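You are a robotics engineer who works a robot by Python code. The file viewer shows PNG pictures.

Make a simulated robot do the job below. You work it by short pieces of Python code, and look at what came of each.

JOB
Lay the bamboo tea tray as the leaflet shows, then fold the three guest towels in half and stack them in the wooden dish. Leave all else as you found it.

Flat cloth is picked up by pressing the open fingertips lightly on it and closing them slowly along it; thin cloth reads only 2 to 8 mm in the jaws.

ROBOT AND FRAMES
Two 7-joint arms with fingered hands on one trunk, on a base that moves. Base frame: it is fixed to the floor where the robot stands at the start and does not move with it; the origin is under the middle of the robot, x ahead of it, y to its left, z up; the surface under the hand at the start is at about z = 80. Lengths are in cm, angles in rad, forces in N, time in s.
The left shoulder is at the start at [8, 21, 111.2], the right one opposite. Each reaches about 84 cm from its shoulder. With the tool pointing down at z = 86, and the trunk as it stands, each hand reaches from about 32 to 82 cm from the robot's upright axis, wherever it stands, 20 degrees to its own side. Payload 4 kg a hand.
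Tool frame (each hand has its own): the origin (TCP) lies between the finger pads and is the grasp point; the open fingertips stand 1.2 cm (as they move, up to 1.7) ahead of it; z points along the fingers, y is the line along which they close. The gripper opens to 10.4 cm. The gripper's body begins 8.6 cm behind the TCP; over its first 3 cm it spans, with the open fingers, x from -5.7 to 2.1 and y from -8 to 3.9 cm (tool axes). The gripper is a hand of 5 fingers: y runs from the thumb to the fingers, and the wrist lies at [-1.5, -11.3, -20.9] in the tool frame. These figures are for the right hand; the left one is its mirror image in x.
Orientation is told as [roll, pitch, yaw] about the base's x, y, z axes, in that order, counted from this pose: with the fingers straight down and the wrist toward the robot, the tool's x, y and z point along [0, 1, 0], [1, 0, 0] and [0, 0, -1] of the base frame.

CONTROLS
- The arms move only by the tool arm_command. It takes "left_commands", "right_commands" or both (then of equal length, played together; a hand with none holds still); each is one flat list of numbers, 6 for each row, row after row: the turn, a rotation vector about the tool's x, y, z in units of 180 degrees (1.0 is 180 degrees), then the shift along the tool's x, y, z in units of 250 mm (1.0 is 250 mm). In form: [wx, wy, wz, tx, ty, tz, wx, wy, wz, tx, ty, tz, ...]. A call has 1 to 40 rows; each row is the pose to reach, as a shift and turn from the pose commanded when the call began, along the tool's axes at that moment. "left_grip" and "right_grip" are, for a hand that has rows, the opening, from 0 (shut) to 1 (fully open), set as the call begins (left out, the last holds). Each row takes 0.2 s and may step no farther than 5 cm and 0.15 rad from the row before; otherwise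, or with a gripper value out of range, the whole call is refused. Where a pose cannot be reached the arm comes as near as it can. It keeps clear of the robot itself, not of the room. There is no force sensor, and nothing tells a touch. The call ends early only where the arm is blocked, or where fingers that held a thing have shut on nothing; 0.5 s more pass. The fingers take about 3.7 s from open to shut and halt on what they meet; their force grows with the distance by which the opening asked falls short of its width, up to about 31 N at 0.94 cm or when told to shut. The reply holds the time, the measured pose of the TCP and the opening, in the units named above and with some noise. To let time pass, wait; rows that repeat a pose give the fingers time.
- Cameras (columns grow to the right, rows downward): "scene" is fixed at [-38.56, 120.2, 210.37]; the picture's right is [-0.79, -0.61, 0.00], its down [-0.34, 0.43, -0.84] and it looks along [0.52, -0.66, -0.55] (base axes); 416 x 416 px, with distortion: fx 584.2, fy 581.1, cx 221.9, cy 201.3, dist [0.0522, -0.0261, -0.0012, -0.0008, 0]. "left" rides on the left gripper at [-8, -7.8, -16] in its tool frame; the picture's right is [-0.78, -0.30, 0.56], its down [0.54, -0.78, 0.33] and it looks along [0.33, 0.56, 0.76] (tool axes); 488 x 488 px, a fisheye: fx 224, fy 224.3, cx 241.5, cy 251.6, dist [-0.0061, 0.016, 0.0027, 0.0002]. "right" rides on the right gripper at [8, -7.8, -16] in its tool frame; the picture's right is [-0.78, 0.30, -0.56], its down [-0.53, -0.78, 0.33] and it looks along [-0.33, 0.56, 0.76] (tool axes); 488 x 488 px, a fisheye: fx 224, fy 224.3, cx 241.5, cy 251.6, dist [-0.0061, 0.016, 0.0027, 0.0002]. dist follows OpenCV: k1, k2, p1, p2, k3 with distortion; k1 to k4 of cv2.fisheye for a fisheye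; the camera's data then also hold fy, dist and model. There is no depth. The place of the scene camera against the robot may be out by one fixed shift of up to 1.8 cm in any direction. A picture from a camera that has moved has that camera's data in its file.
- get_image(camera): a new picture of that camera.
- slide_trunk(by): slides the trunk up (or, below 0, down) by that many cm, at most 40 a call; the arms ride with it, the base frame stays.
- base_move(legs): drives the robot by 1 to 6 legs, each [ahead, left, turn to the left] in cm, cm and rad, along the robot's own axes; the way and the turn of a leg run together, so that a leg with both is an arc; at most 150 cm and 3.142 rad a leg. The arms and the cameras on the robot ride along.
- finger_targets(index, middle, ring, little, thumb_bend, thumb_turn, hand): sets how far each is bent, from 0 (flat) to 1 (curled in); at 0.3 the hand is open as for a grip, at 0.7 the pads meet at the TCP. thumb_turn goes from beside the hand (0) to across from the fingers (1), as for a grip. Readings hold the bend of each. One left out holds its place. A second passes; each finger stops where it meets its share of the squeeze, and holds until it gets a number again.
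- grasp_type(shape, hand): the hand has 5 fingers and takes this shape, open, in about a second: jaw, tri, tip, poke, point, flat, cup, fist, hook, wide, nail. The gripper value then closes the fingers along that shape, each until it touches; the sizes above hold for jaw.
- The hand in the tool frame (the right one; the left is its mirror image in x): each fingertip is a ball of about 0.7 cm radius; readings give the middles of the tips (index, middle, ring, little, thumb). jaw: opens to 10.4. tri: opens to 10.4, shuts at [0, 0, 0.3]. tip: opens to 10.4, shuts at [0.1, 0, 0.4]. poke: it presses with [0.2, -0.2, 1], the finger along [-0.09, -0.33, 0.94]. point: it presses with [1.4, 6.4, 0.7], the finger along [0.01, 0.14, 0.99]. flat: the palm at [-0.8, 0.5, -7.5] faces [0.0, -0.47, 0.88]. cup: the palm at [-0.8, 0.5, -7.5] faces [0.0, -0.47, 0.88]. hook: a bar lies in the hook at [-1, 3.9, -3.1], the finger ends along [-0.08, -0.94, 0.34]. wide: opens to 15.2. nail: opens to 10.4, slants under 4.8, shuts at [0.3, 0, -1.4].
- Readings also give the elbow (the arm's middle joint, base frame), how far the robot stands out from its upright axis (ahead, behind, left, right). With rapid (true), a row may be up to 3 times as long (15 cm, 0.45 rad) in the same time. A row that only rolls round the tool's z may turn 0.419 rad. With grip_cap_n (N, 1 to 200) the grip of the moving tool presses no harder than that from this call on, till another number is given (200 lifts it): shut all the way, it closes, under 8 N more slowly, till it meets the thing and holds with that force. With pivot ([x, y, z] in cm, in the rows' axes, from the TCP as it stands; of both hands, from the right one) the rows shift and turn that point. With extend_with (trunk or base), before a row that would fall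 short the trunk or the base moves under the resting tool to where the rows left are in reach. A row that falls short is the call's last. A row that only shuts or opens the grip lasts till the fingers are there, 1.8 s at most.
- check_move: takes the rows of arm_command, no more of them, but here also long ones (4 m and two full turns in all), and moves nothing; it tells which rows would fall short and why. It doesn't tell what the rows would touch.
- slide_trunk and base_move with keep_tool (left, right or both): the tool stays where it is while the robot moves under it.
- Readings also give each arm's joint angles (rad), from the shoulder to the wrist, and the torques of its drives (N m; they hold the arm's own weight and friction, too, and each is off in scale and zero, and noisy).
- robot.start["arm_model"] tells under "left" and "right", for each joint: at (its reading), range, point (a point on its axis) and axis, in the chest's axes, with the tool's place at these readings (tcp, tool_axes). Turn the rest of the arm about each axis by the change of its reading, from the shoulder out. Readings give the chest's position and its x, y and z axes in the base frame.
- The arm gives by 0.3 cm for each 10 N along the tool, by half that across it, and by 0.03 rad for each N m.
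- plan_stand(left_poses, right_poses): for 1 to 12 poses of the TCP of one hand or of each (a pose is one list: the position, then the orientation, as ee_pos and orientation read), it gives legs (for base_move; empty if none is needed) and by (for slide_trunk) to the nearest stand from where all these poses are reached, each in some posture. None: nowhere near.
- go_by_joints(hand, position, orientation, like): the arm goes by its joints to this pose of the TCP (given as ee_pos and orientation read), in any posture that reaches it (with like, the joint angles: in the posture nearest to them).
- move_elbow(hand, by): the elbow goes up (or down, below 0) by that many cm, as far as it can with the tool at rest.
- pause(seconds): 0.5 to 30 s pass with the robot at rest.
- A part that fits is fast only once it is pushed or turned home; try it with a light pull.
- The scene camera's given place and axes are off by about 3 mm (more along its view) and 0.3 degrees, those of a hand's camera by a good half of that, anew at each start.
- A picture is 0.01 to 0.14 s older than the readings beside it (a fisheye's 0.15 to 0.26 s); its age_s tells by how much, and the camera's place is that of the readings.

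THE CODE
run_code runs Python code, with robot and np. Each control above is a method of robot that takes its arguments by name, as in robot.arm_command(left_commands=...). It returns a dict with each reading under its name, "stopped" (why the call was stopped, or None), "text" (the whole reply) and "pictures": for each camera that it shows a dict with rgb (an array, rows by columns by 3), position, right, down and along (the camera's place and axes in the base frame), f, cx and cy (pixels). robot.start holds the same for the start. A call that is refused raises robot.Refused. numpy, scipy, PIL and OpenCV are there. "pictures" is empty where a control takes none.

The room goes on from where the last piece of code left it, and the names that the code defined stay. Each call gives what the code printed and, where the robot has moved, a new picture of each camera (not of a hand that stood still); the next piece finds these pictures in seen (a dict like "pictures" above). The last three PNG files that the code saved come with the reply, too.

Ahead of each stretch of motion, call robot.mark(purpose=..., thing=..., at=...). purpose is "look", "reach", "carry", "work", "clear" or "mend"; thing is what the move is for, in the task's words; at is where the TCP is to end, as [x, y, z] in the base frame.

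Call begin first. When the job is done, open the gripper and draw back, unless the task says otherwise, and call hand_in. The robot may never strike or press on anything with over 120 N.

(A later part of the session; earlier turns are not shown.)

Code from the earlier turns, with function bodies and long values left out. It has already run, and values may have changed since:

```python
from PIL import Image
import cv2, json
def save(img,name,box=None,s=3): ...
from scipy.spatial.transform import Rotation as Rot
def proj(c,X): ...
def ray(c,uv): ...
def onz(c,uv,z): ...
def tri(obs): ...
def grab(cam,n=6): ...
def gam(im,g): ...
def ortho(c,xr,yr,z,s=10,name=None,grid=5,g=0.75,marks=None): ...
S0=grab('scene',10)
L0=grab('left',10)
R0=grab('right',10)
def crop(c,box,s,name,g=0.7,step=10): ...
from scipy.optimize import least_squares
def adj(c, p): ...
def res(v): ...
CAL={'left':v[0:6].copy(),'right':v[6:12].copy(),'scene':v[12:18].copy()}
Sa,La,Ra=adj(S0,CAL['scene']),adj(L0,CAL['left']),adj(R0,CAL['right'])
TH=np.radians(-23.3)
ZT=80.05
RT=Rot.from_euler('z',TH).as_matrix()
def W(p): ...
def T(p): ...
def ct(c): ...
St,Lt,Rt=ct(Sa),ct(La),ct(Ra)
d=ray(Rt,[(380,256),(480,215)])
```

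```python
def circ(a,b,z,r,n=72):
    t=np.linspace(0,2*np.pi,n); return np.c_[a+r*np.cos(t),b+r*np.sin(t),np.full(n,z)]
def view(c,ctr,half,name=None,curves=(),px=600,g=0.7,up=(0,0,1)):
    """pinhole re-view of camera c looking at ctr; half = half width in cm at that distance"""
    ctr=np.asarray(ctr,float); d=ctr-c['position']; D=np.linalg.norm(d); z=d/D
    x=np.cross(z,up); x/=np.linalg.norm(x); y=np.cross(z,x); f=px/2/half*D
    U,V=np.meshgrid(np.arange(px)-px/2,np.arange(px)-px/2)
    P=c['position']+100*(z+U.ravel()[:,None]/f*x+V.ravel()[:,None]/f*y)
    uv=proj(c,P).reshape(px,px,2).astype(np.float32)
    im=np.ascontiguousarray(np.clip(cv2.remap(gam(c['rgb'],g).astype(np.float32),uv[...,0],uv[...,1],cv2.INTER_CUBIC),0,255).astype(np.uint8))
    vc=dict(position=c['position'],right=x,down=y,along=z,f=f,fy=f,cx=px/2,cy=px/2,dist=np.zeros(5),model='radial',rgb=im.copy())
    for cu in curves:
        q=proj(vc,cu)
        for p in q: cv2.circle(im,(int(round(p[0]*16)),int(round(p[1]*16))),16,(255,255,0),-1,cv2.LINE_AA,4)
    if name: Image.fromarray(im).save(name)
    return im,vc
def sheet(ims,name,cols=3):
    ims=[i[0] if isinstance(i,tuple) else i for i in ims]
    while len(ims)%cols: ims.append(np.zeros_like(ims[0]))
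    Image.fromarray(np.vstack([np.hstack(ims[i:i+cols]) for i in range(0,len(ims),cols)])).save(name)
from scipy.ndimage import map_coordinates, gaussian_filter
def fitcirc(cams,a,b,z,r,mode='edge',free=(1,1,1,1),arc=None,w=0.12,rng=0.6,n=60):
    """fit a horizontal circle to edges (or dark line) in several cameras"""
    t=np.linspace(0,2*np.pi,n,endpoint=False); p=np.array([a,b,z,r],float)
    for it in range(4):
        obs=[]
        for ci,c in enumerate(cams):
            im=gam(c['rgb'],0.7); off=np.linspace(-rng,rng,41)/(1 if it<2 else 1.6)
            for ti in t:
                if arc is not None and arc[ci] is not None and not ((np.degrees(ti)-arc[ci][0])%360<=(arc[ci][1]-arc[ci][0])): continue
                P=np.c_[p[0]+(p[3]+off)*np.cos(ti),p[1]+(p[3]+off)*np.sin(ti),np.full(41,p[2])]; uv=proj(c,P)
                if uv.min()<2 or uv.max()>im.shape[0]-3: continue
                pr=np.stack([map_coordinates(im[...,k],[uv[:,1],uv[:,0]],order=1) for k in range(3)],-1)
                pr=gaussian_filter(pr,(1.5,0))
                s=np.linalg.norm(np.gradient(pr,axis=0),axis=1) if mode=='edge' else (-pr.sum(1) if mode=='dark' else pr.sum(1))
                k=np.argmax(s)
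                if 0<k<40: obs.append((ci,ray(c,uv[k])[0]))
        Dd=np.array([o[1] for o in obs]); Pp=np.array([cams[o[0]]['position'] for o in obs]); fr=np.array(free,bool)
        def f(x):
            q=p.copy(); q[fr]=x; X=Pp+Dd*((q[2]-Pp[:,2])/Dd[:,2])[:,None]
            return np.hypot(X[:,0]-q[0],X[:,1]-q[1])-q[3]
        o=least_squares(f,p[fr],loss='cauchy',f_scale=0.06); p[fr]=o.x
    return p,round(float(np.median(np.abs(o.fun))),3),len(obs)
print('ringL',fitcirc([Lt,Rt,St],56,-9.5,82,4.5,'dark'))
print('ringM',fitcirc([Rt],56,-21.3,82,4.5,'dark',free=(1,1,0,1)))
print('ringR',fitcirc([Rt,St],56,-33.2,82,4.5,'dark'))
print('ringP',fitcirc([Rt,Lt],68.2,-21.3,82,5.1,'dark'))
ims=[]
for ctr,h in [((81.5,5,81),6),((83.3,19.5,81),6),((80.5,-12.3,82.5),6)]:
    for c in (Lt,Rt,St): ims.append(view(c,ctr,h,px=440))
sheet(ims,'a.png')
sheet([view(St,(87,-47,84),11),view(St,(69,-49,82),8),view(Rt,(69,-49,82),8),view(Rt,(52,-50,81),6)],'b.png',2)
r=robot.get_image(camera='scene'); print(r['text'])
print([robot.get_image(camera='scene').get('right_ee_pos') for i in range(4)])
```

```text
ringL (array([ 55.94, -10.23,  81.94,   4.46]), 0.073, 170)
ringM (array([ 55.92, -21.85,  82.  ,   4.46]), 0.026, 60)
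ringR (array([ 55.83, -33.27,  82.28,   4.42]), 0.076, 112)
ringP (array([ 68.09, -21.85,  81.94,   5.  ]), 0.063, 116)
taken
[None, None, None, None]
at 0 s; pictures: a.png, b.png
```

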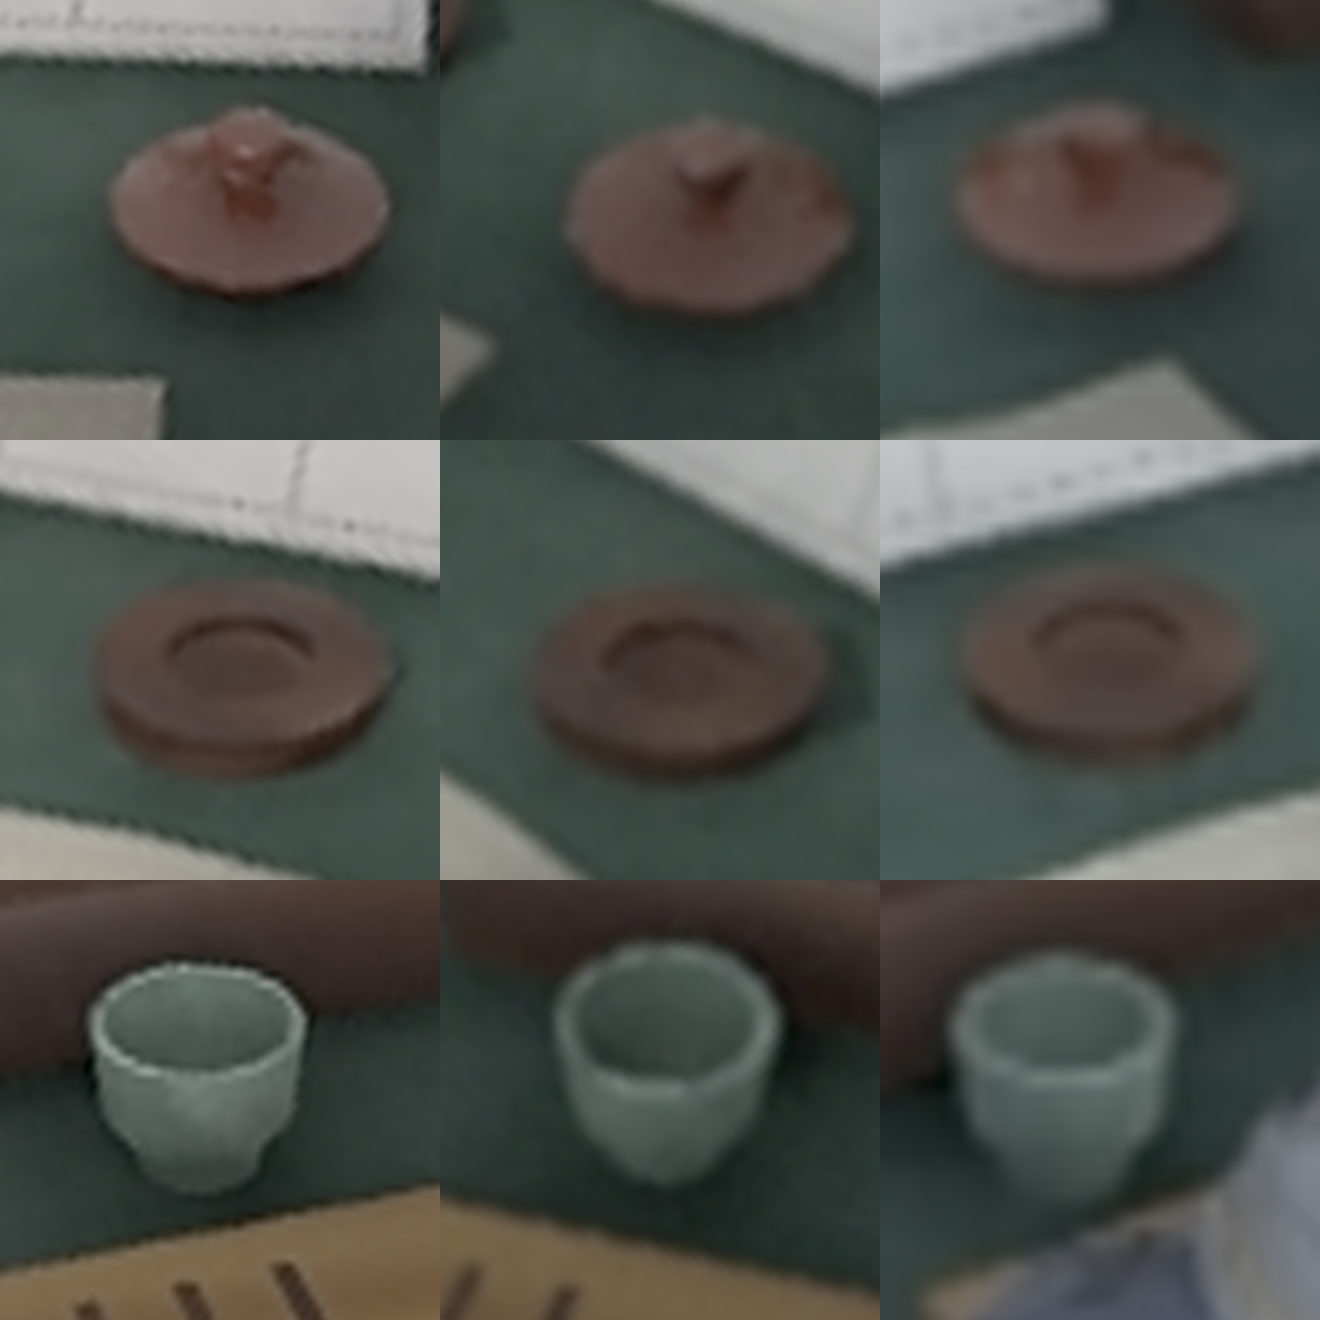

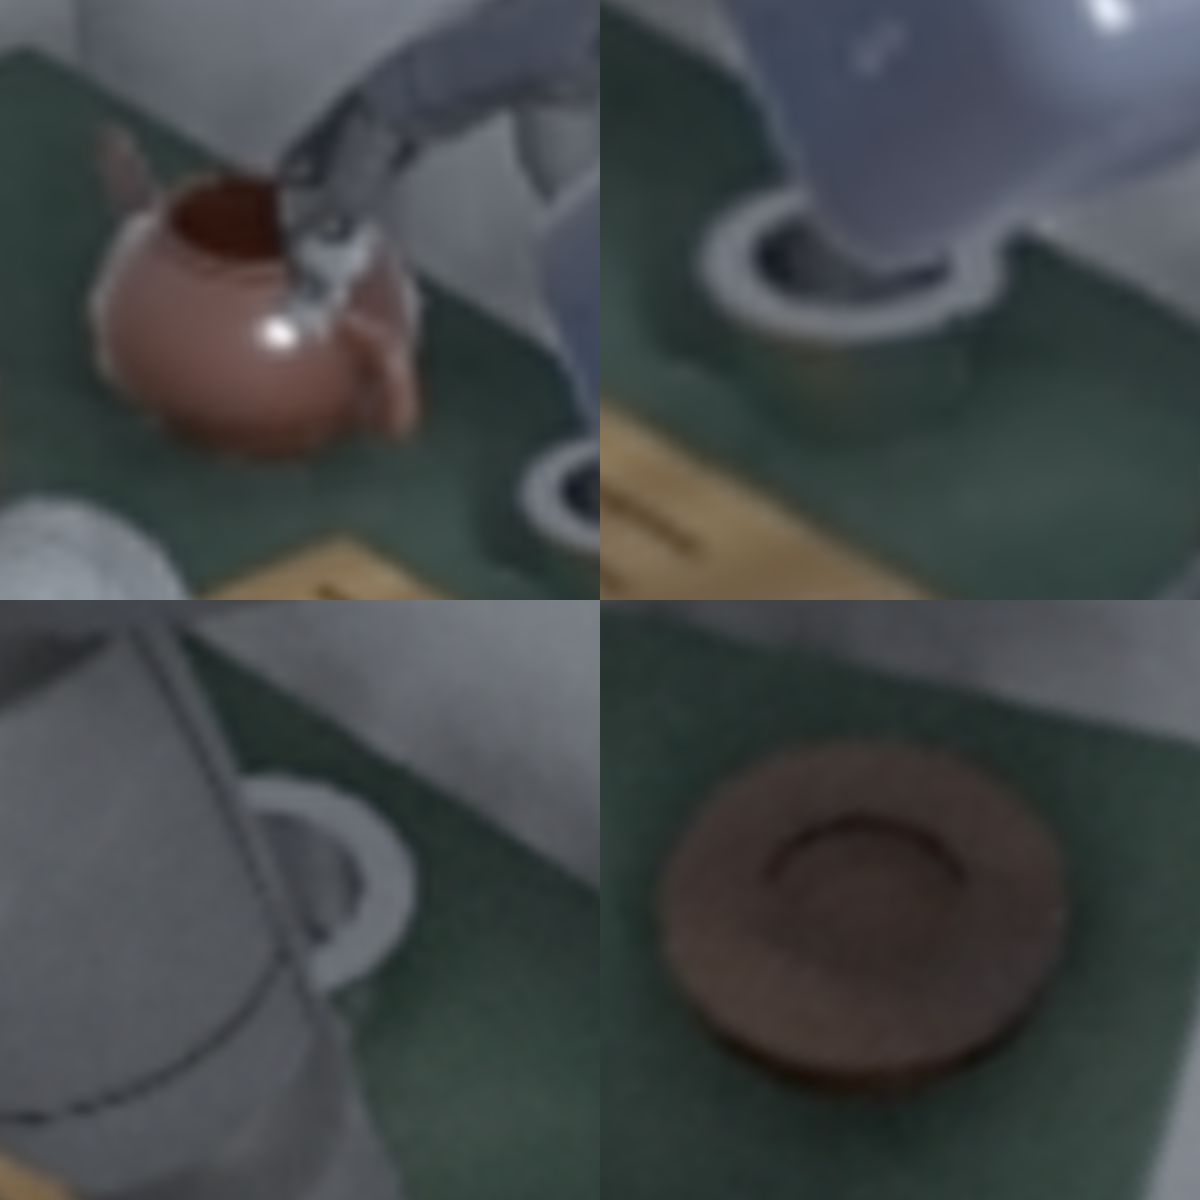

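```python
from scipy.spatial.transform import Slerp
from scipy.interpolate import PchipInterpolator
RZ0=np.array([[0,1,0],[1,0,0],[0,0,-1.]]).T
def ori(yaw=0,pitch=0,roll=0):
    """tool rotation in table frame (deg). pitch>0: fingers point more ahead; roll>0: fingers point to the left; both in the yawed frame"""
    return Rot.from_euler('z',yaw,degrees=True).as_matrix()@Rot.from_euler('y',-pitch,degrees=True).as_matrix()@Rot.from_euler('x',roll,degrees=True).as_matrix()@RZ0
def rpy(Rm): return Rot.from_matrix(RT@Rm@RZ0.T).as_euler('xyz')
def pose6(p,Rm): return [float(x) for x in np.r_[W(p),rpy(Rm)]]
def meas(r,h): return T(r[h+'_ee_pos']),RT.T@Rot.from_euler('xyz',r[h+'_orientation']).as_matrix()@RZ0
AM=robot.start['arm_model']
def fk(h,q):
    m=AM[h]; Rm=np.eye(3); t=np.zeros(3); pts=[]; axs=[]
    for i in range(7):
        p=np.array(m['point'][i]); a=np.array(m['axis'][i]); a=a/np.linalg.norm(a)
        pts.append(Rm@p+t); axs.append(Rm@a)
        Ri=Rot.from_rotvec(a*(q[i]-m['at'][i])).as_matrix()
        t=Rm@(p-Ri@p)+t; Rm=Rm@Ri
    return Rm@np.array(m['tcp'])+t, Rm@np.array(m['tool_axes']).T, np.array(pts), np.array(axs)
def ik(h,p,Rm,stand,q0,n=150):
    """stand=(a,b,heading deg in table frame,chest z). least-change DLS"""
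    C=Rot.from_euler('z',stand[2],degrees=True).as_matrix(); o=np.array([stand[0],stand[1],stand[3]])
    pc=C.T@(np.asarray(p)-o); Rc=C.T@Rm; q=np.array(q0,float); lim=np.array(AM[h]['range'])
    for i in range(n):
        t,Rr,P,A=fk(h,q); e=np.r_[(pc-t)/30,Rot.from_matrix(Rc@Rr.T).as_rotvec()]
        if np.linalg.norm(e)<1e-4: break
        J=np.vstack([np.cross(A,t-P).T/30,A.T]); e=e*min(1,0.15/np.linalg.norm(e))
        w=np.clip(np.minimum(q-lim[:,0],lim[:,1]-q)/0.3,0.05,1); Jw=J*w
        q=np.clip(q+w*(Jw.T@np.linalg.solve(Jw@Jw.T+1e-3*np.eye(6),e)),lim[:,0],lim[:,1])
    t,Rr,P,A=fk(h,q)
    return q,round(float(np.linalg.norm(pc-t)+30*Rot.from_matrix(Rc@Rr.T).magnitude()),2),C@P[3]+o,C@P[5]+o
tasks=[('right','pot pre',(84,-44,96),ori(-80)),('right','pot',(88.3,-46.5,84),ori(-90)),('right','potset',(68.1,-21.85,86),ori(0)),('right','strainer',(67.5,-48.5,84),ori(-30)),('right','str set',(68.1,-21.85,90),ori(0)),
('right','saucer',(52,-50,81),ori(-45)),('right','ringR',(55.9,-33.4,83),ori(-10)),('right','cup',(80.5,-12.3,84),ori(20)),('right','ringM',(55.9,-21.85,86),ori(40)),
('left','lid',(81.5,4.5,83),ori(0)),('left','lid set',(68.1,-21.85,93),ori(-40)),('left','s2',(83.3,19.5,81),ori(0)),('left','ringM',(55.9,-21.85,83),ori(-60)),('left','s3',(80,38,81),ori(0)),('left','ringL',(55.9,-10.2,83),ori(-50)),('left','c2',(70,37,84),ori(0)),('left','c3',(56,35,84),ori(0))]
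for stand in [(24,0,0,121),(20,0,10,121),(23,0,5,116)]:
    print(stand); q={h:AM[h]['at'] for h in AM}
    for h,nm,p,Rm in tasks:
        q[h],e,el,wr=ik(h,p,Rm,stand,q[h]); print('  ',h,nm,e,q[h],el)
for h in ('right','left'):
    ps=[pose6(p,Rm) for hh,nm,p,Rm in tasks if hh==h]
    globals()[h+'_ps']=ps
r=robot.plan_stand(left_poses=left_ps,right_poses=right_ps); print(r['text'])
r=robot.check_move(right_commands=[0,0,0,0,0.5,0]); print(r)
```

```text
(24, 0, 0, 121)
   right pot pre 0.0 [ 0.72  1.28 -1.21  1.02  0.48 -1.7   1.52] [ 52.01 -41.09 111.94]
   right pot 0.0 [ 0.37  1.25 -1.19  0.24  0.47 -1.3   1.6 ] [ 57.42 -32.77 110.85]
   right potset 0.0 [ 1.3   1.   -1.86  2.01  0.45 -1.15  0.9 ] [ 36.93 -45.9  105.38]
   right strainer 0.0 [ 1.66  1.14 -1.79  1.64  0.68 -0.9   0.78] [ 27.38 -47.94 109.01]
   right str set 0.0 [ 1.25  1.1  -1.76  2.08  0.57 -1.23  0.92] [ 38.36 -46.92 107.76]
   right saucer 0.0 [ 1.85  1.58 -2.43  1.91  0.22 -0.64  1.78] [ 22.25 -49.2  122.87]
   right ringR 0.0 [ 1.85  1.37 -2.35  2.17  0.23 -0.71  1.18] [ 22.4  -48.95 116.56]
   right cup 23.2 [ 1.87 -0.63 -1.71  1.63 -0.21 -1.39 -0.78] [35.06 -3.58 96.61]
   right ringM 0.0 [ 1.86  1.07 -2.08  2.2   1.03 -0.88 -0.26] [ 22.51 -45.94 107.53]
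   left lid 0.0 [-1.04  0.77  1.15  1.34 -0.65 -1.04 -0.08] [40.68  2.73 99.  ]
   left lid set 0.0 [-1.39  0.96  0.92  1.29 -0.61 -1.27 -0.25] [ 34.58  -2.61 102.88]
   left s2 0.0 [-0.71  0.74  1.21  1.35 -0.38 -1.06 -0.51] [45.59  7.01 98.34]
   left ringM 0.0 [-1.71  0.6   1.02  1.48 -0.27 -1.19 -0.41] [27.98  5.49 95.66]
   left s3 0.0 [-0.2   0.75  1.17  1.3  -0.16 -1.24 -0.97] [50.96 15.44 98.52]
   left ringL 0.0 [-1.87  1.28  2.04  1.85 -0.47 -0.96 -1.32] [ 21.66  -5.96 113.15]
   left c2 0.0 [-1.86 -0.33  2.27  1.74  0.48 -1.33 -0.33] [32.83 29.85 92.19]
   left c3 0.0 [-1.61  0.21  2.57  2.13  0.41 -1.57 -0.91] [30.46 13.37 91.99]
(20, 0, 10, 121)
   right pot pre 0.0 [ 0.89  1.28 -1.17  0.96  0.45 -1.67  1.46] [ 51.58 -39.25 111.77]
   right pot 0.08 [ 0.47  1.29 -1.14  0.03  0.46 -1.2   1.52] [ 58.12 -29.22 111.97]
   right potset 0.0 [ 1.56  0.85 -1.76  1.99  0.45 -1.19  0.67] [ 33.65 -41.8  101.51]
   right strainer 0.0 [ 1.84  1.08 -1.7   1.58  0.7  -0.92  0.66] [ 26.98 -45.44 107.26]
   right str set 0.0 [ 1.51  0.83 -1.6   2.05  0.52 -1.33  0.61] [ 34.7  -41.18 100.96]
   right saucer 0.0 [ 1.87  1.7  -2.56  1.86  0.13 -0.55  2.07] [ 26.61 -48.26 126.64]
   right ringR 0.0 [ 1.82  1.59 -2.46  2.13  0.07 -0.6   1.61] [ 27.87 -48.88 123.25]
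   right cup 0.0 [ 0.87  1.37 -1.95  1.45  0.94 -0.65  0.78] [ 52.89 -39.4  116.02]
   right ringM 0.0 [ 1.61  1.69 -2.37  2.16  0.81 -0.23  0.45] [ 33.88 -48.64 125.98]
   left lid 0.0 [-0.93  0.94  1.01  0.93 -0.76 -0.92  0.01] [ 40.15   4.78 102.6 ]
   left lid set 0.0 [-1.32  1.1   0.88  0.96 -0.61 -1.15 -0.27] [ 33.55  -2.18 106.31]
   left s2 0.0 [-0.65  0.92  1.09  0.95 -0.54 -0.91 -0.42] [ 43.97  10.02 102.12]
   left ringM 0.0 [-1.59  0.75  0.94  1.23 -0.26 -1.15 -0.57] [25.53  2.7  98.2 ]
   left s3 0.0 [-0.26  0.92  1.11  0.95 -0.32 -1.05 -0.87] [ 47.22  18.42 102.24]
   left ringL 0.0 [-1.71  0.5   1.11  1.62 -0.15 -1.27 -0.53] [22.73  8.45 94.31]
   left c2 0.0 [-0.49  0.72  1.2   1.49 -0.17 -1.35 -0.93] [41.88 14.51 98.08]
   left c3 0.0 [-0.99  0.33  1.64  1.97  0.16 -1.53 -0.88] [29.47 13.61 92.71]
(23, 0, 5, 116)
   right pot pre 0.0 [ 0.84  1.37 -1.19  1.06  0.55 -1.78  1.48] [ 52.64 -41.45 109.55]
   right pot 0.0 [ 0.59  1.28 -1.21  0.48  0.48 -1.46  1.59] [ 56.8  -35.34 106.96]
   right potset 0.0 [ 1.39  1.06 -1.72  2.11  0.59 -1.27  0.85] [ 37.59 -45.91 101.65]
   right strainer 0.0 [ 1.79  1.17 -1.66  1.72  0.78 -1.02  0.68] [ 27.02 -47.24 104.64]
   right str set 0.0 [ 1.34  1.16 -1.59  2.15  0.72 -1.35  0.87] [ 39.19 -46.76 104.06]
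   right saucer 0.0 [ 1.87  1.85 -2.49  2.    0.25 -0.54  1.98] [ 25.5  -47.46 126.03]
   right ringR 0.0 [ 1.86  1.68 -2.32  2.28  0.3  -0.63  1.39] [ 25.18 -48.77 120.67]
   right cup 0.0 [ 0.79  0.84 -1.21  1.58  0.63 -1.22  0.29] [ 48.15 -35.58  95.58]
   right ringM 0.0 [ 1.87  1.38 -1.99  2.3   1.23 -0.76 -0.14] [ 24.67 -48.57 111.1 ]
   left lid 0.0 [-1.03  0.91  1.07  1.28 -0.73 -1.12 -0.09] [41.19  2.16 96.83]
   left lid set 0.0 [-1.38  1.1   0.87  1.2  -0.65 -1.33 -0.27] [ 34.8   -3.78 101.38]
   left s2 0.0 [-0.73  0.88  1.15  1.3  -0.5  -1.13 -0.5 ] [46.04  6.83 96.32]
   left ringM 0.0 [-1.68  0.74  0.97  1.47 -0.33 -1.31 -0.49] [26.97  2.33 93.18]
   left s3 0.0 [-0.28  0.89  1.14  1.28 -0.29 -1.3  -0.92] [51.07 15.71 96.57]
   left ringL 0.0 [-1.8   0.49  1.13  1.85 -0.21 -1.44 -0.42] [25.34  8.84 89.1 ]
   left c2 0.0 [-0.42  0.71  1.19  1.73 -0.16 -1.58 -0.95] [46.34 13.92 92.77]
   left c3 0.0 [-0.79  0.38  1.66  2.18  0.16 -1.79 -0.96] [36.28 12.96 88.2 ]
legs: [[37.5, -22.5, 0.0]]
by: 20.0
{'stopped': None, 'text': 'every row is in reach\nright fingertips at the last pose, as now bent (base frame): [[57.1, -45.7, 104.2], [57.2, -47.4, 104.1], [57.2, -49.1, 104.5], [57.0, -50.6, 106.4], [45.4, -46.3, 104.3]]', 'every row is in reach': '', 'right fingertips at the last pose, as now bent (base frame)': [[57.1, -45.7, 104.2], [57.2, -47.4, 104.1], [57.2, -49.1, 104.5], [57.0, -50.6, 106.4], [45.4, -46.3, 104.3]], 'pictures': {}}
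at 0 s; pictures: scene
```

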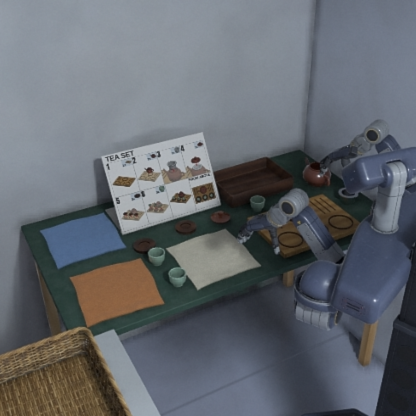

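```python
LAST=[robot.start]
def show(r,hs=('left','right')):
    print('t',r.get('t'),'stopped:',r['stopped'])
    for h in hs:
        p,Rm=meas(r,h); e=Rot.from_matrix(Rm@RZ0.T).as_euler('xyz',degrees=True)
        print(h,p,'yaw %.1f pitch %.1f roll %.1f'%(e[2],-e[1],e[0]),'gap',r[h+'_finger_gap'],'elbow',T(r[h+'_elbow']),'q',r[h+'_joint angles'])
def stand():
    r=LAST[0]; x,y,hd=r['robot x, y, heading']; p=T([x,y,0]); return (p[0],p[1],np.degrees(hd-TH),r['chest position'][2])
def upd(r):
    LAST[0]=r; return r
def cur(h): return meas(LAST[0],h)
def mark(purpose,thing,p): robot.mark(purpose=purpose,thing=thing,at=[round(float(x),1) for x in W(p)])
def plan(paths,v=22,w=1.0*0.6,blend=4,ta=0.5,td=0.7,start=None):
    """paths: {hand:[(p,R),...]} equal lengths. returns {hand:[(p,R)] one per row}"""
    hs=list(paths); n=len(paths[hs[0]]); K={}; R0s={}
    for h in hs:
        p0,Rr=(start or {}).get(h) or cur(h); R0s[h]=Rr; rows=[np.r_[p0,0,0,0]]; Rp=Rr
        for p,Rm in paths[h]:
            if Rm is None: Rm=Rp
            Rp=Rm; rows.append(np.r_[p,Rot.from_matrix(Rm@Rr.T).as_rotvec()])
        K[h]=np.array(rows)
    A=np.hstack([K[h] for h in hs])
    L=np.max([np.linalg.norm(np.diff(K[h][:,:3],axis=0),axis=1) for h in hs],0)+1e-6
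    vs=np.broadcast_to(v,(n,)); pts=[A[0]]; vv=[vs[0]]
    for i in range(1,n+1):
        if i<n:
            f1=min(blend/L[i-1],0.5); f2=min(blend/L[i],0.5)
            a=A[i]+(A[i-1]-A[i])*f1; b=A[i]+(A[i+1]-A[i])*f2
        else: a=A[i]
        s=pts[-1]
        for t in np.linspace(0,1,21)[1:]: pts.append(s+(a-s)*t); vv.append(vs[i-1])
        if i<n:
            for t in np.linspace(0,1,13)[1:]: pts.append((1-t)**2*a+2*t*(1-t)*A[i]+t*t*b); vv.append(vs[i-1]*(1-t)+vs[i]*t)
    pts=np.array(pts); d=np.diff(pts,axis=0); vv=np.array(vv[1:])
    dt=np.max([np.maximum(np.linalg.norm(d[:,6*k:6*k+3],axis=1)/vv,np.linalg.norm(d[:,6*k+3:6*k+6],axis=1)/w) for k in range(len(hs))],0)+1e-7
    S=np.r_[0,np.cumsum(dt)]; N=max(2,int(np.ceil((S[-1]+(ta+td)/2)/0.2)))
    tt=np.linspace(0,N*0.2,N*20+1); sp=np.minimum(1,np.minimum(tt/max(ta,1e-3),(tt[-1]-tt)/max(td,1e-3))); cs=np.r_[0,np.cumsum((sp[1:]+sp[:-1])/2)]; cs=cs/cs[-1]*S[-1]
    Q=np.stack([np.interp(cs[20::20],S,pts[:,j]) for j in range(pts.shape[1])],-1)
    return {h:[(q[6*k:6*k+3],Rot.from_rotvec(q[6*k+3:6*k+6]).as_matrix()@R0s[h]) for q in Q] for k,h in enumerate(hs)}
def torows(h,seq,start=None):
    p0,Rr=start or cur(h)
    return [float(x) for p,Rm in seq for x in np.r_[Rot.from_matrix(Rr.T@Rm).as_rotvec()/np.pi,Rr.T@(p-p0)/25]]
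def run(seqs,grip=None,check=True,**kw):
    n=len(next(iter(seqs.values()))); st={h:cur(h) for h in seqs}
    for i in range(0,n,40):
        a={h+'_commands':torows(h,seqs[h][i:i+40],st[h]) for h in seqs}
        if check:
            c=robot.check_move(**a)
            if 'every row is in reach' not in c['text'] or 'short' in c['text']: print(c['text']); raise RuntimeError('not in reach')
        if grip and i==0:
            for h in grip: a[h+'_grip']=float(grip[h])
        r=upd(robot.arm_command(**a,**kw)); st={h:seqs[h][min(i+40,n)-1] for h in seqs}
        if r['stopped']: print('STOPPED',r['stopped']); print(r['text'][:600]); break
    return r
def go(h,wps,grip=None,cap=None,check=True,**kw):
    k={} if cap is None else {'grip_cap_n':cap}
    r=run(plan({h:wps},**kw),None if grip is None else {h:grip},check,**k); show(r,(h,)); return r
def setgrip(g,cap=None,n=1):
    a={}
    for h in g: a[h+'_commands']=[0.]*6*n; a[h+'_grip']=float(g[h])
    if cap is not None: a['grip_cap_n']=cap
    r=upd(robot.arm_command(**a)); show(r,tuple(g)); return r
def leg_to(a,b,hd):
    s=stand(); th=np.radians(hd-s[2]); d=Rot.from_euler('z',-np.radians(s[2])-th/2).as_matrix()@np.array([a-s[0],b-s[1],0])/np.sinc(th/2/np.pi)
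    return [float(d[0]),float(d[1]),float(th)]
def cam(name,n=6): return ct(adj(grab(name,n),CAL[name]))
mark('reach','teapot',(62,-44,116))
r=upd(robot.slide_trunk(by=12)); show(r)
lg=leg_to(23,2,0); print(lg)
r=upd(robot.base_move(legs=[lg])); print(r['text']); show(r); print(stand())
```

```text
t 2.0 stopped: None
left [ 41.16  11.95 110.15] yaw 23.2 pitch -0.0 roll 0.2 gap 10.36 elbow [ 11.58  -1.11 109.5 ] q [-1.433, 1.141, 0.806, 1.784, -1.168, -1.705, -0.01]
right [ 54.16 -27.21 116.35] yaw 23.3 pitch -0.1 roll 0.1 gap 10.36 elbow [ 25.79 -43.44 116.  ] q [1.573, 1.374, -0.796, 1.728, 1.435, -1.712, 0.017]
[23.008523844742555, -2.458932641123547, -0.4026617157146788]
t: 4.3
left_ee_pos: [58.79, -28.76, 110.14]
left_orientation: [0.004, 0.004, -0.41]
left_finger_gap: 10.36
left_shape: jaw
left_bend: [0.3, 0.3, 0.3, 0.3, 0.3, 0.97]
left_fingertips: [[-0.6, 5.83, 0.33], [1.08, 5.89, 0.36], [2.83, 6.09, -0.05], [4.28, 5.7, -1.94], [0.07, -5.89, 0.17]]
left_joint angles: [-1.431, 1.143, 0.806, 1.784, -1.168, -1.705, -0.012]
left_joint torques: [-1.29, 11.13, -4.17, 2.39, -0.16, 0.73, -0.1]
left_elbow: [28.9, -16.2, 109.6]
right_ee_pos: [39.17, -65.06, 116.32]
right_orientation: [0.004, 0.003, -0.407]
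right_finger_gap: 10.36
right_shape: jaw
right_bend: [0.3, 0.3, 0.3, 0.3, 0.3, 0.97]
right_fingertips: [[0.63, 5.74, 0.26], [-1.12, 5.89, 0.45], [-2.8, 5.93, -0.09], [-4.23, 5.7, -1.86], [0.06, -5.89, 0.17]]
right_joint angles: [1.573, 1.375, -0.794, 1.728, 1.436, -1.714, 0.017]
right_joint torques: [0.96, 12.6, 4.01, 0.42, -0.03, 0.87, 0.03]
right_elbow: [7.8, -55.6, 116.0]
trunk travel left (down, up): [-60.8, 23.2]
robot x, y, heading: [21.34, -6.83, -0.405]
stands out: [50.0, 27.0, 28.0, 56.0]
chest position: [21.9, -7.35, 123.26]
chest axes: [[0.9179, -0.3967, -0.0026], [0.3967, 0.9179, 0.0025], [0.0014, -0.0034, 1.0]]
t 4.3 stopped: None
left [ 65.37  -3.16 110.14] yaw -0.2 pitch -0.2 roll 0.2 gap 10.36 elbow [ 32.95  -3.45 109.6 ] q [-1.431, 1.143, 0.806, 1.784, -1.168, -1.705, -0.012]
right [ 61.71 -44.26 116.32] yaw -0.0 pitch -0.2 roll 0.2 gap 10.36 elbow [ 29.16 -47.98 116.  ] q [1.573, 1.375, -0.794, 1.728, 1.436, -1.714, 0.017]
(np.float64(22.30122156036653), np.float64(2.167952240120387), np.float64(0.09520929720165874), 123.26)
at 4 s; pictures: scene, right, left
```

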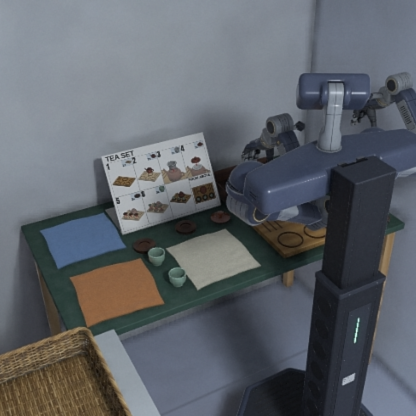

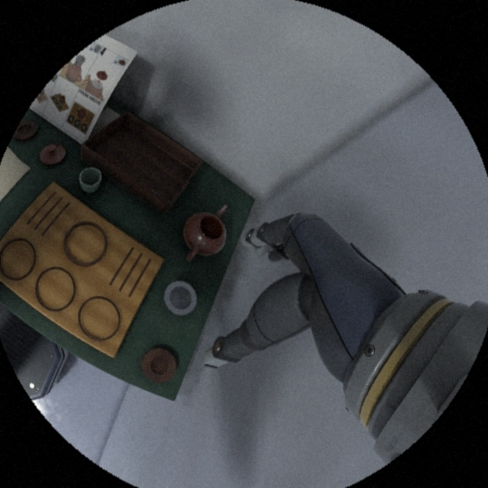

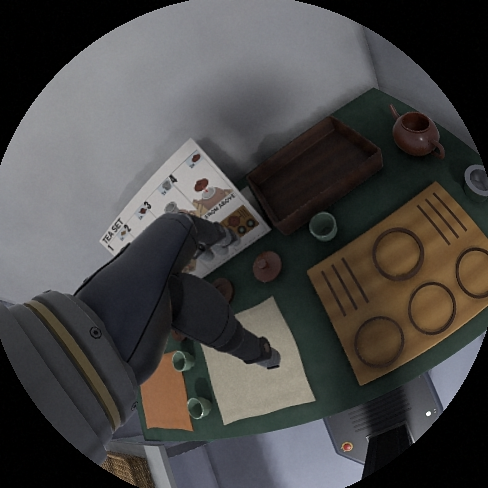

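```python
L1=cam('left',10);R1=cam('right',10)
print('ringL',fitcirc([L1,R1],56,-10.2,82,4.5,'dark'))
print('ringM',fitcirc([L1,R1],56,-21.8,82,4.5,'dark'))
print('ringR',fitcirc([L1,R1],56,-33.4,82,4.5,'dark'))
print('ringP',fitcirc([L1,R1],68.1,-21.8,82,5.0,'dark'))
ims=[];VV={}
for nm,c in (('L',L1),('R',R1)):
    im,VV[nm]=view(c,(88.3,-46.5,84),12,px=700,g=0.55); ims.append(im)
for nm,c in (('L2',L1),('R2',R1)):
    im,VV[nm]=view(c,(68,-48.5,83),7,px=700,g=0.55); ims.append(im)
sheet(ims,'a.png',2)
ortho(R1,(42,118),(-60,10),ZT,14,'b.png',g=0.6)
ortho(L1,(42,118),(-60,40),ZT,13,'c.png',g=0.6)
```

```text
ringL (array([ 56.06, -10.4 ,  81.83,   4.43]), 0.053, 107)
ringM (array([ 56.02, -21.92,  81.85,   4.43]), 0.04, 120)
ringR (array([ 56.  , -33.46,  81.74,   4.47]), 0.028, 98)
ringP (array([ 68.17, -21.94,  81.67,   4.93]), 0.078, 114)
at 4 s; pictures: a.png, b.png, c.png
```

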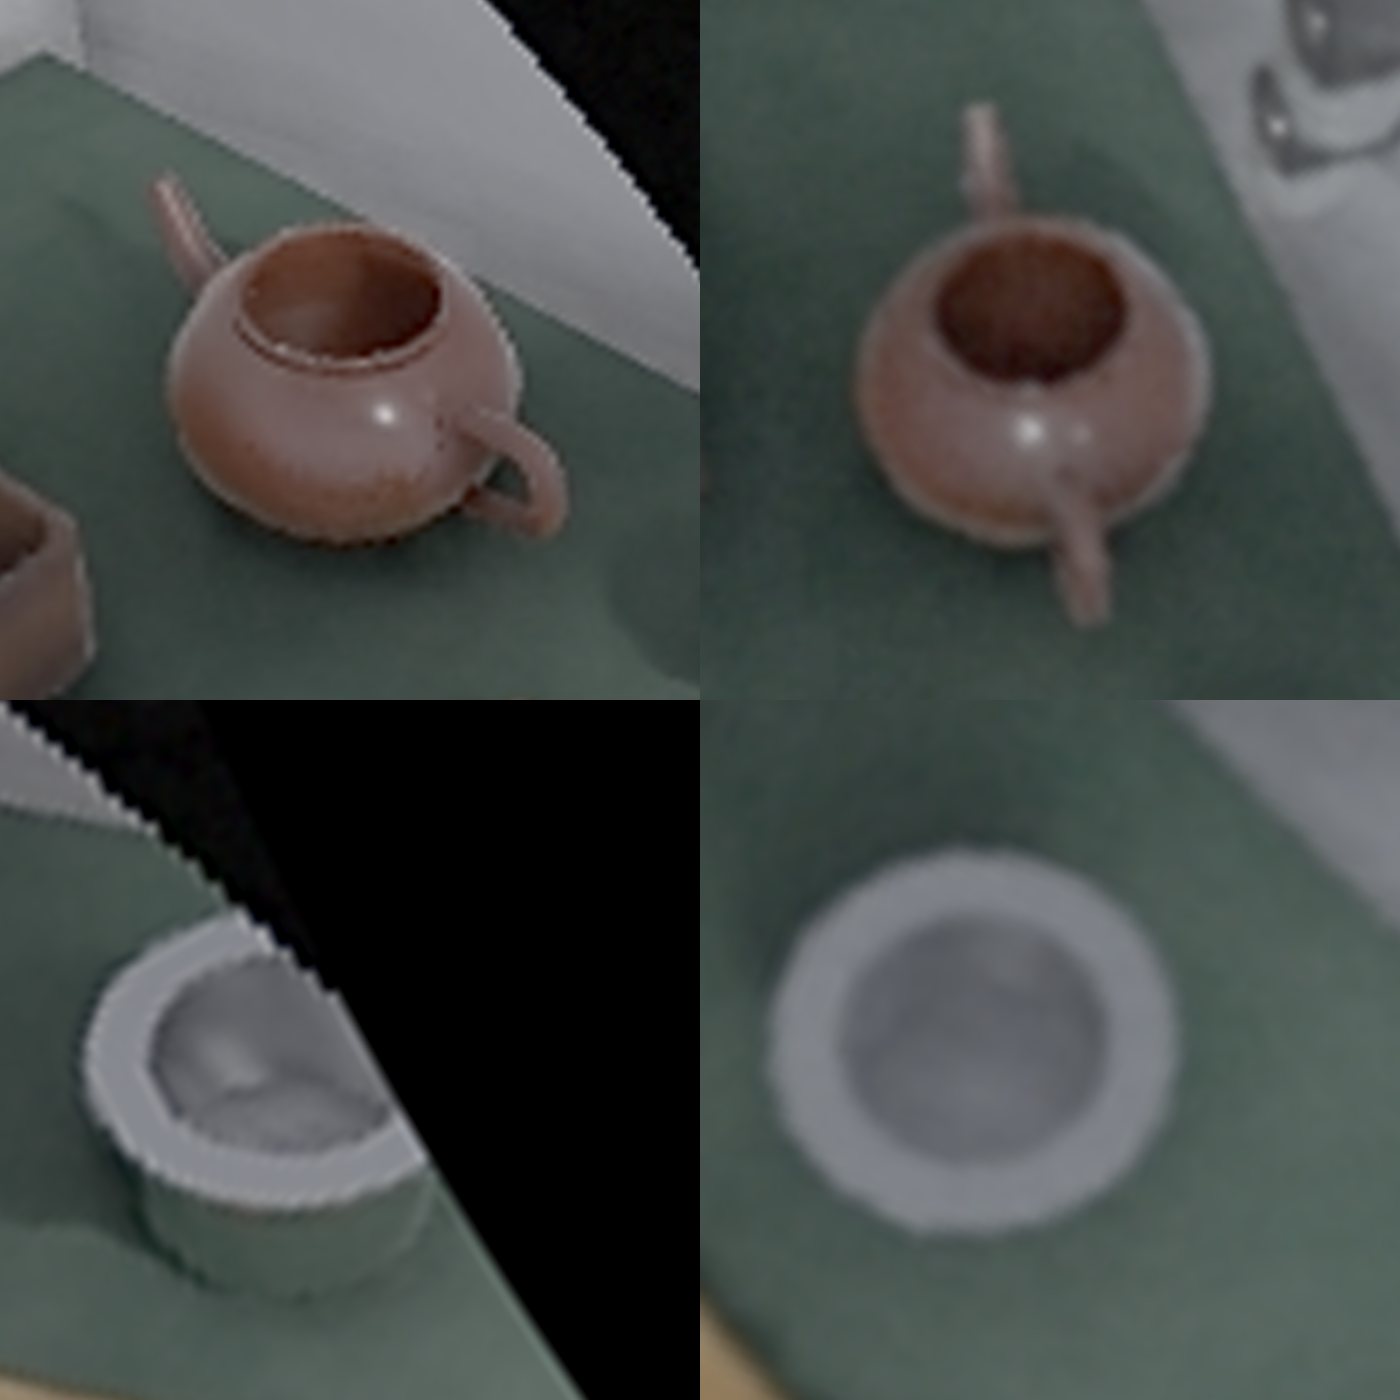

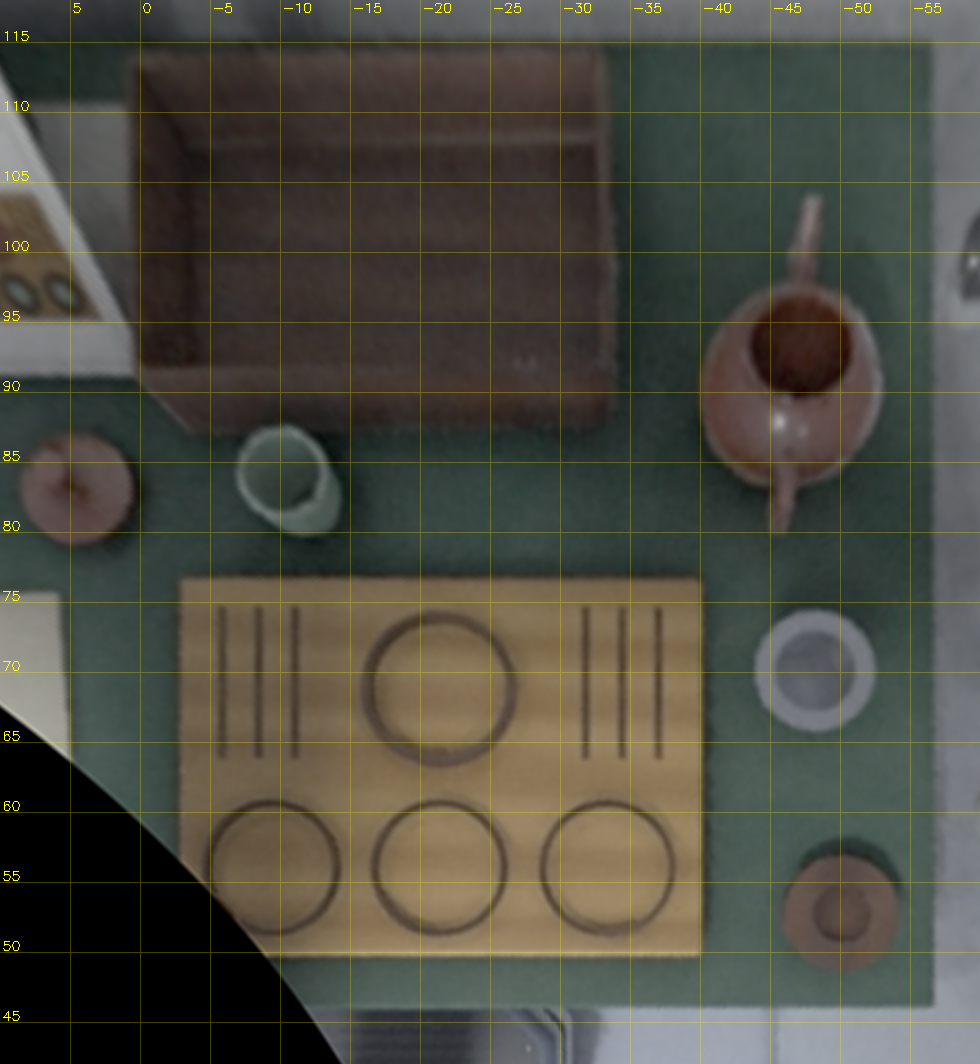

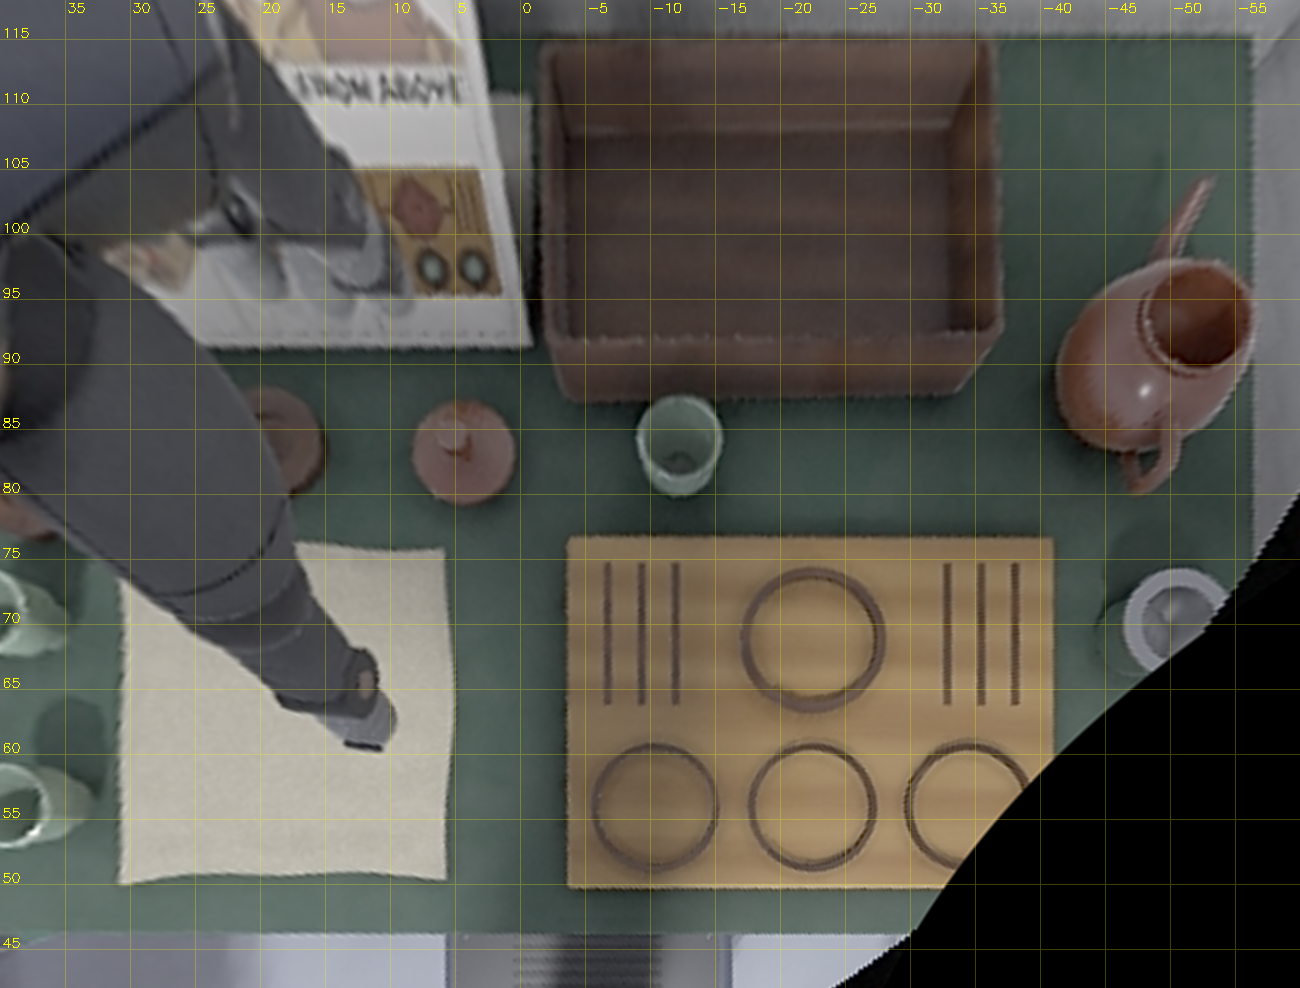

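```python
print('open',tri([(VV['L'],(342,294)),(VV['R'],(332,306))]))
print('spout',tri([(VV['L'],(165,182)),(VV['R'],(281,108))]))
pr=fitcirc([L1,R1],87.9,-45.8,87.5,3.25,'edge'); print('rim',pr)
ps=fitcirc([L1,R1],68.8,-47.3,84,4.0,'edge',arc=[(0,190),None]); print('flange',ps)
print('str inner',fitcirc([L1,R1],ps[0][0],ps[0][1],ps[0][2],2.6,'edge',arc=[(0,190),None]))
print('saucer1',fitcirc([R1,Rt],52.5,-50,81.2,4.0,'edge',arc=[(-90,90),(170,340)]), fitcirc([R1,Rt],52.5,-50,81.2,4.0,'edge',free=(1,1,0,1)))
print('lid',fitcirc([L1,R1,Lt,Rt],82.2,4.4,81.2,3.8,'edge'))
print('cup1',fitcirc([L1,R1,Lt,Rt],81.3,-11.9,85,2.9,'edge'))
a,b=pr[0][:2]
prof=[(3.6,87.6),(4.9,86.4),(5.8,85),(6,83.8),(5.7,82.3),(4.8,81),(4,80.1)]
cs=[circ(a,b,z,r) for r,z in prof]
sheet([view(c,(a,b,84),10,curves=cs,px=460,g=.55) for c in (L1,R1,St)]+[view(c,(68.8,-47.3,82.5),7,curves=[circ(*ps[0]),circ(ps[0][0],ps[0][1],80.1,2.7)],px=460,g=.55) for c in (L1,R1,St)],'a.png')
```

```text
open (array([ 88.03, -45.8 ,  87.09]), [0.02, 0.02])
spout (array([ 97.15, -46.58,  86.91]), [0.1, 0.1])
rim (array([ 87.77, -45.64,  87.39,   3.15]), 0.079, 120)
flange (array([ 68.9 , -47.29,  84.03,   3.97]), 0.023, 84)
str inner (array([ 68.96, -47.34,  83.88,   2.66]), 0.039, 85)
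saucer1 (array([ 52.73, -49.89,  80.93,   4.07]), 0.053, 59) (array([ 52.74, -49.75,  81.2 ,   4.03]), 0.052, 120)
lid (array([82.87,  4.2 , 80.66,  3.86]), 0.097, 240)
cup1 (array([ 82.07, -12.12,  84.34,   2.83]), 0.098, 240)
at 4 s; pictures: a.png
```

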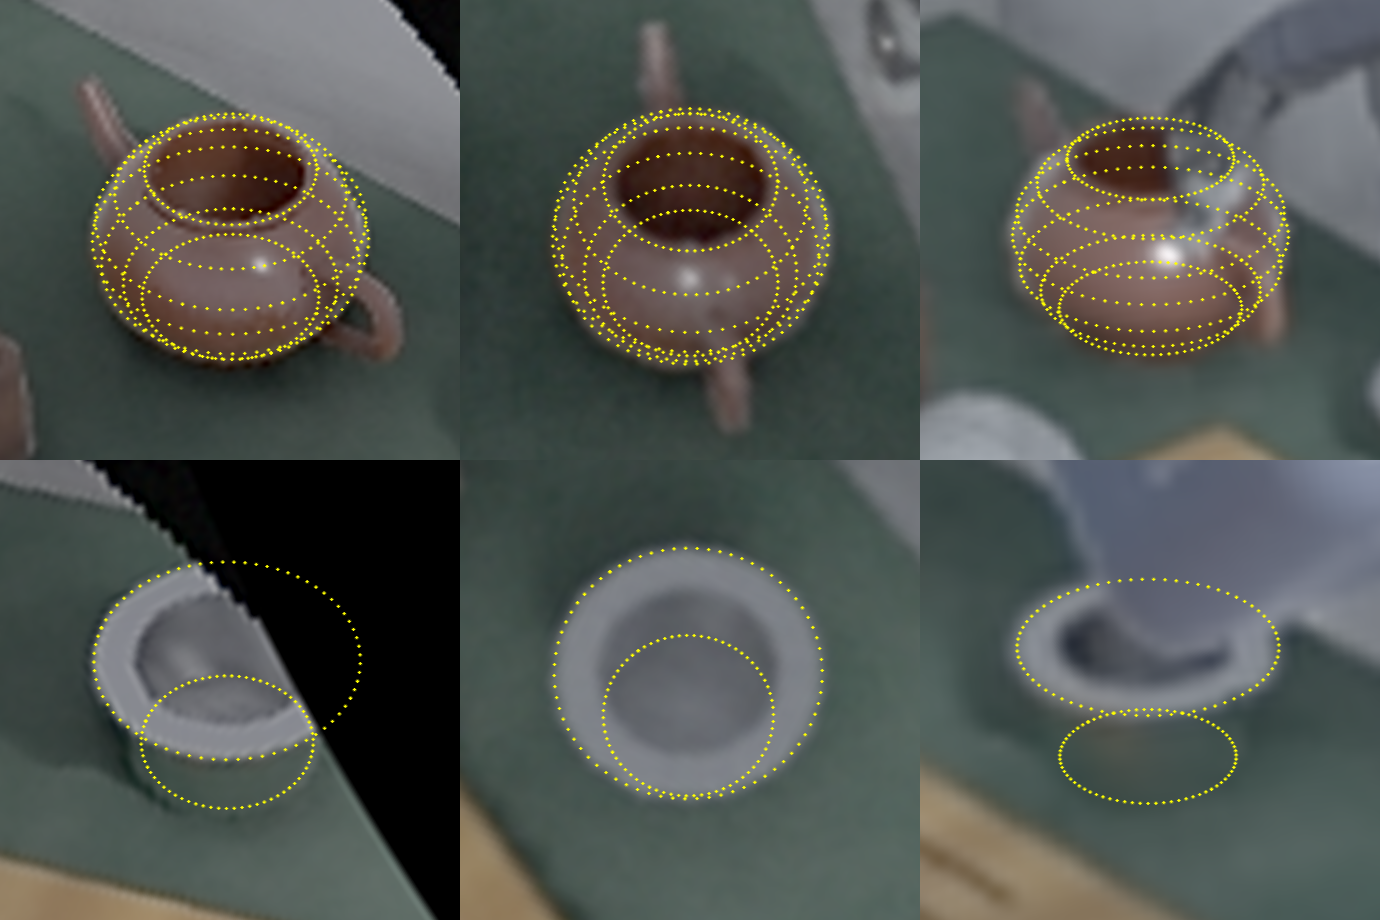

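```python
POT=np.array([87.9,-45.72]); POTDIR=-5.3
Rg=ori(-58); pg=np.r_[POT,83.2]+0.5*Rg[:,0]
mark('reach','teapot',pg)
r=upd(robot.grasp_type(shape='wide',hand='right')); print(r['right_fingertips'],r['right_finger_gap'])
r=go('right',[(pg+[-3,0,16],Rg),(pg+[0,0,9],Rg)],grip=0.95)
print(r['right_fingertips'],r['right_bend'])
```

```text
[[0.55, 8.1, -1.31], [-1.06, 8.21, -1.21], [-2.8, 8.2, -1.59], [-4.5, 7.53, -3.4], [0.02, -8.39, -1.35]] 15.05
t 8.9 stopped: None
right [ 88.22 -45.35  92.28] yaw -57.7 pitch 0.1 roll 0.0 gap 14.29 elbow [ 50.61 -38.63 112.6 ] q [0.716, 1.232, -1.227, 0.794, 0.517, -1.246, 1.126]
[[0.58, 7.92, -1.18], [-1.11, 8.05, -0.88], [-2.78, 7.99, -1.4], [-4.43, 7.53, -3.45], [-0.02, -8.07, -1.06]] [0.17, 0.18, 0.16, 0.04, 0.0, 1.0]
at 9 s; pictures: scene, right
```

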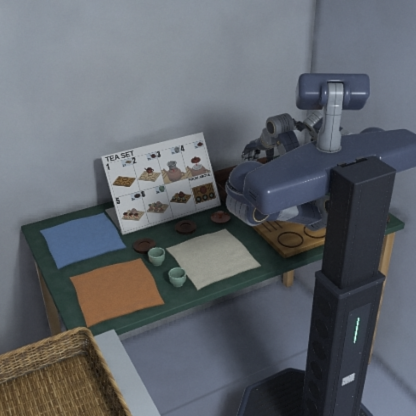

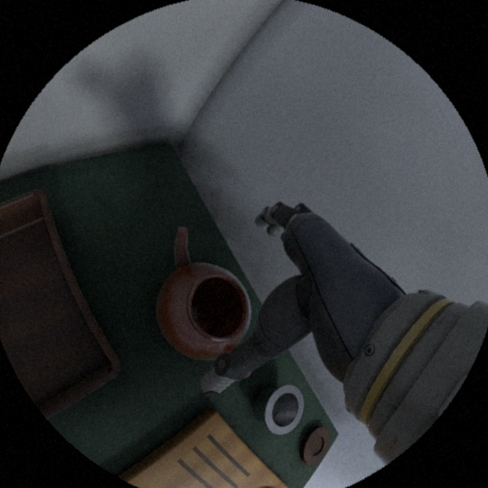

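```python
R2=cam('right',8);L2=cam('left',6)
pr=fitcirc([R2,R1,L1],87.9,-45.7,87.2,3.2,'edge'); print('rim',pr)
print(fitcirc([R2],87.9,-45.7,87.2,3.2,'edge',free=(1,1,0,1)))
def tips(h,r=None):
    r=r or LAST[0]; p,Rm=meas(r,h); return p+np.array(r[h+'_fingertips'])@Rm.T
a,b=POT
prof=[(3.2,87.2),(4.9,86.1),(5.8,84.7),(6,83.5),(5.7,82.2),(4.8,81),(4,80.1)]
cs=[circ(a,b,z,r) for r,z in prof]+[tips('right')]
sheet([view(c,(a,b,87),14,curves=cs,px=700,g=.5) for c in (R2,L2)],'a.png',2)
print(tips('right'))
```

```text
rim (array([ 87.39, -45.55,  87.77,   3.11]), 0.087, 180)
(array([ 87.22, -46.08,  87.2 ,   3.33]), 0.053, 60)
[[ 92.94 -51.74  93.48]
 [ 91.58 -52.75  93.18]
 [ 90.14 -53.59  93.7 ]
 [ 88.5  -54.08  95.75]
 [ 83.9  -38.54  93.32]]
at 9 s; pictures: a.png
```

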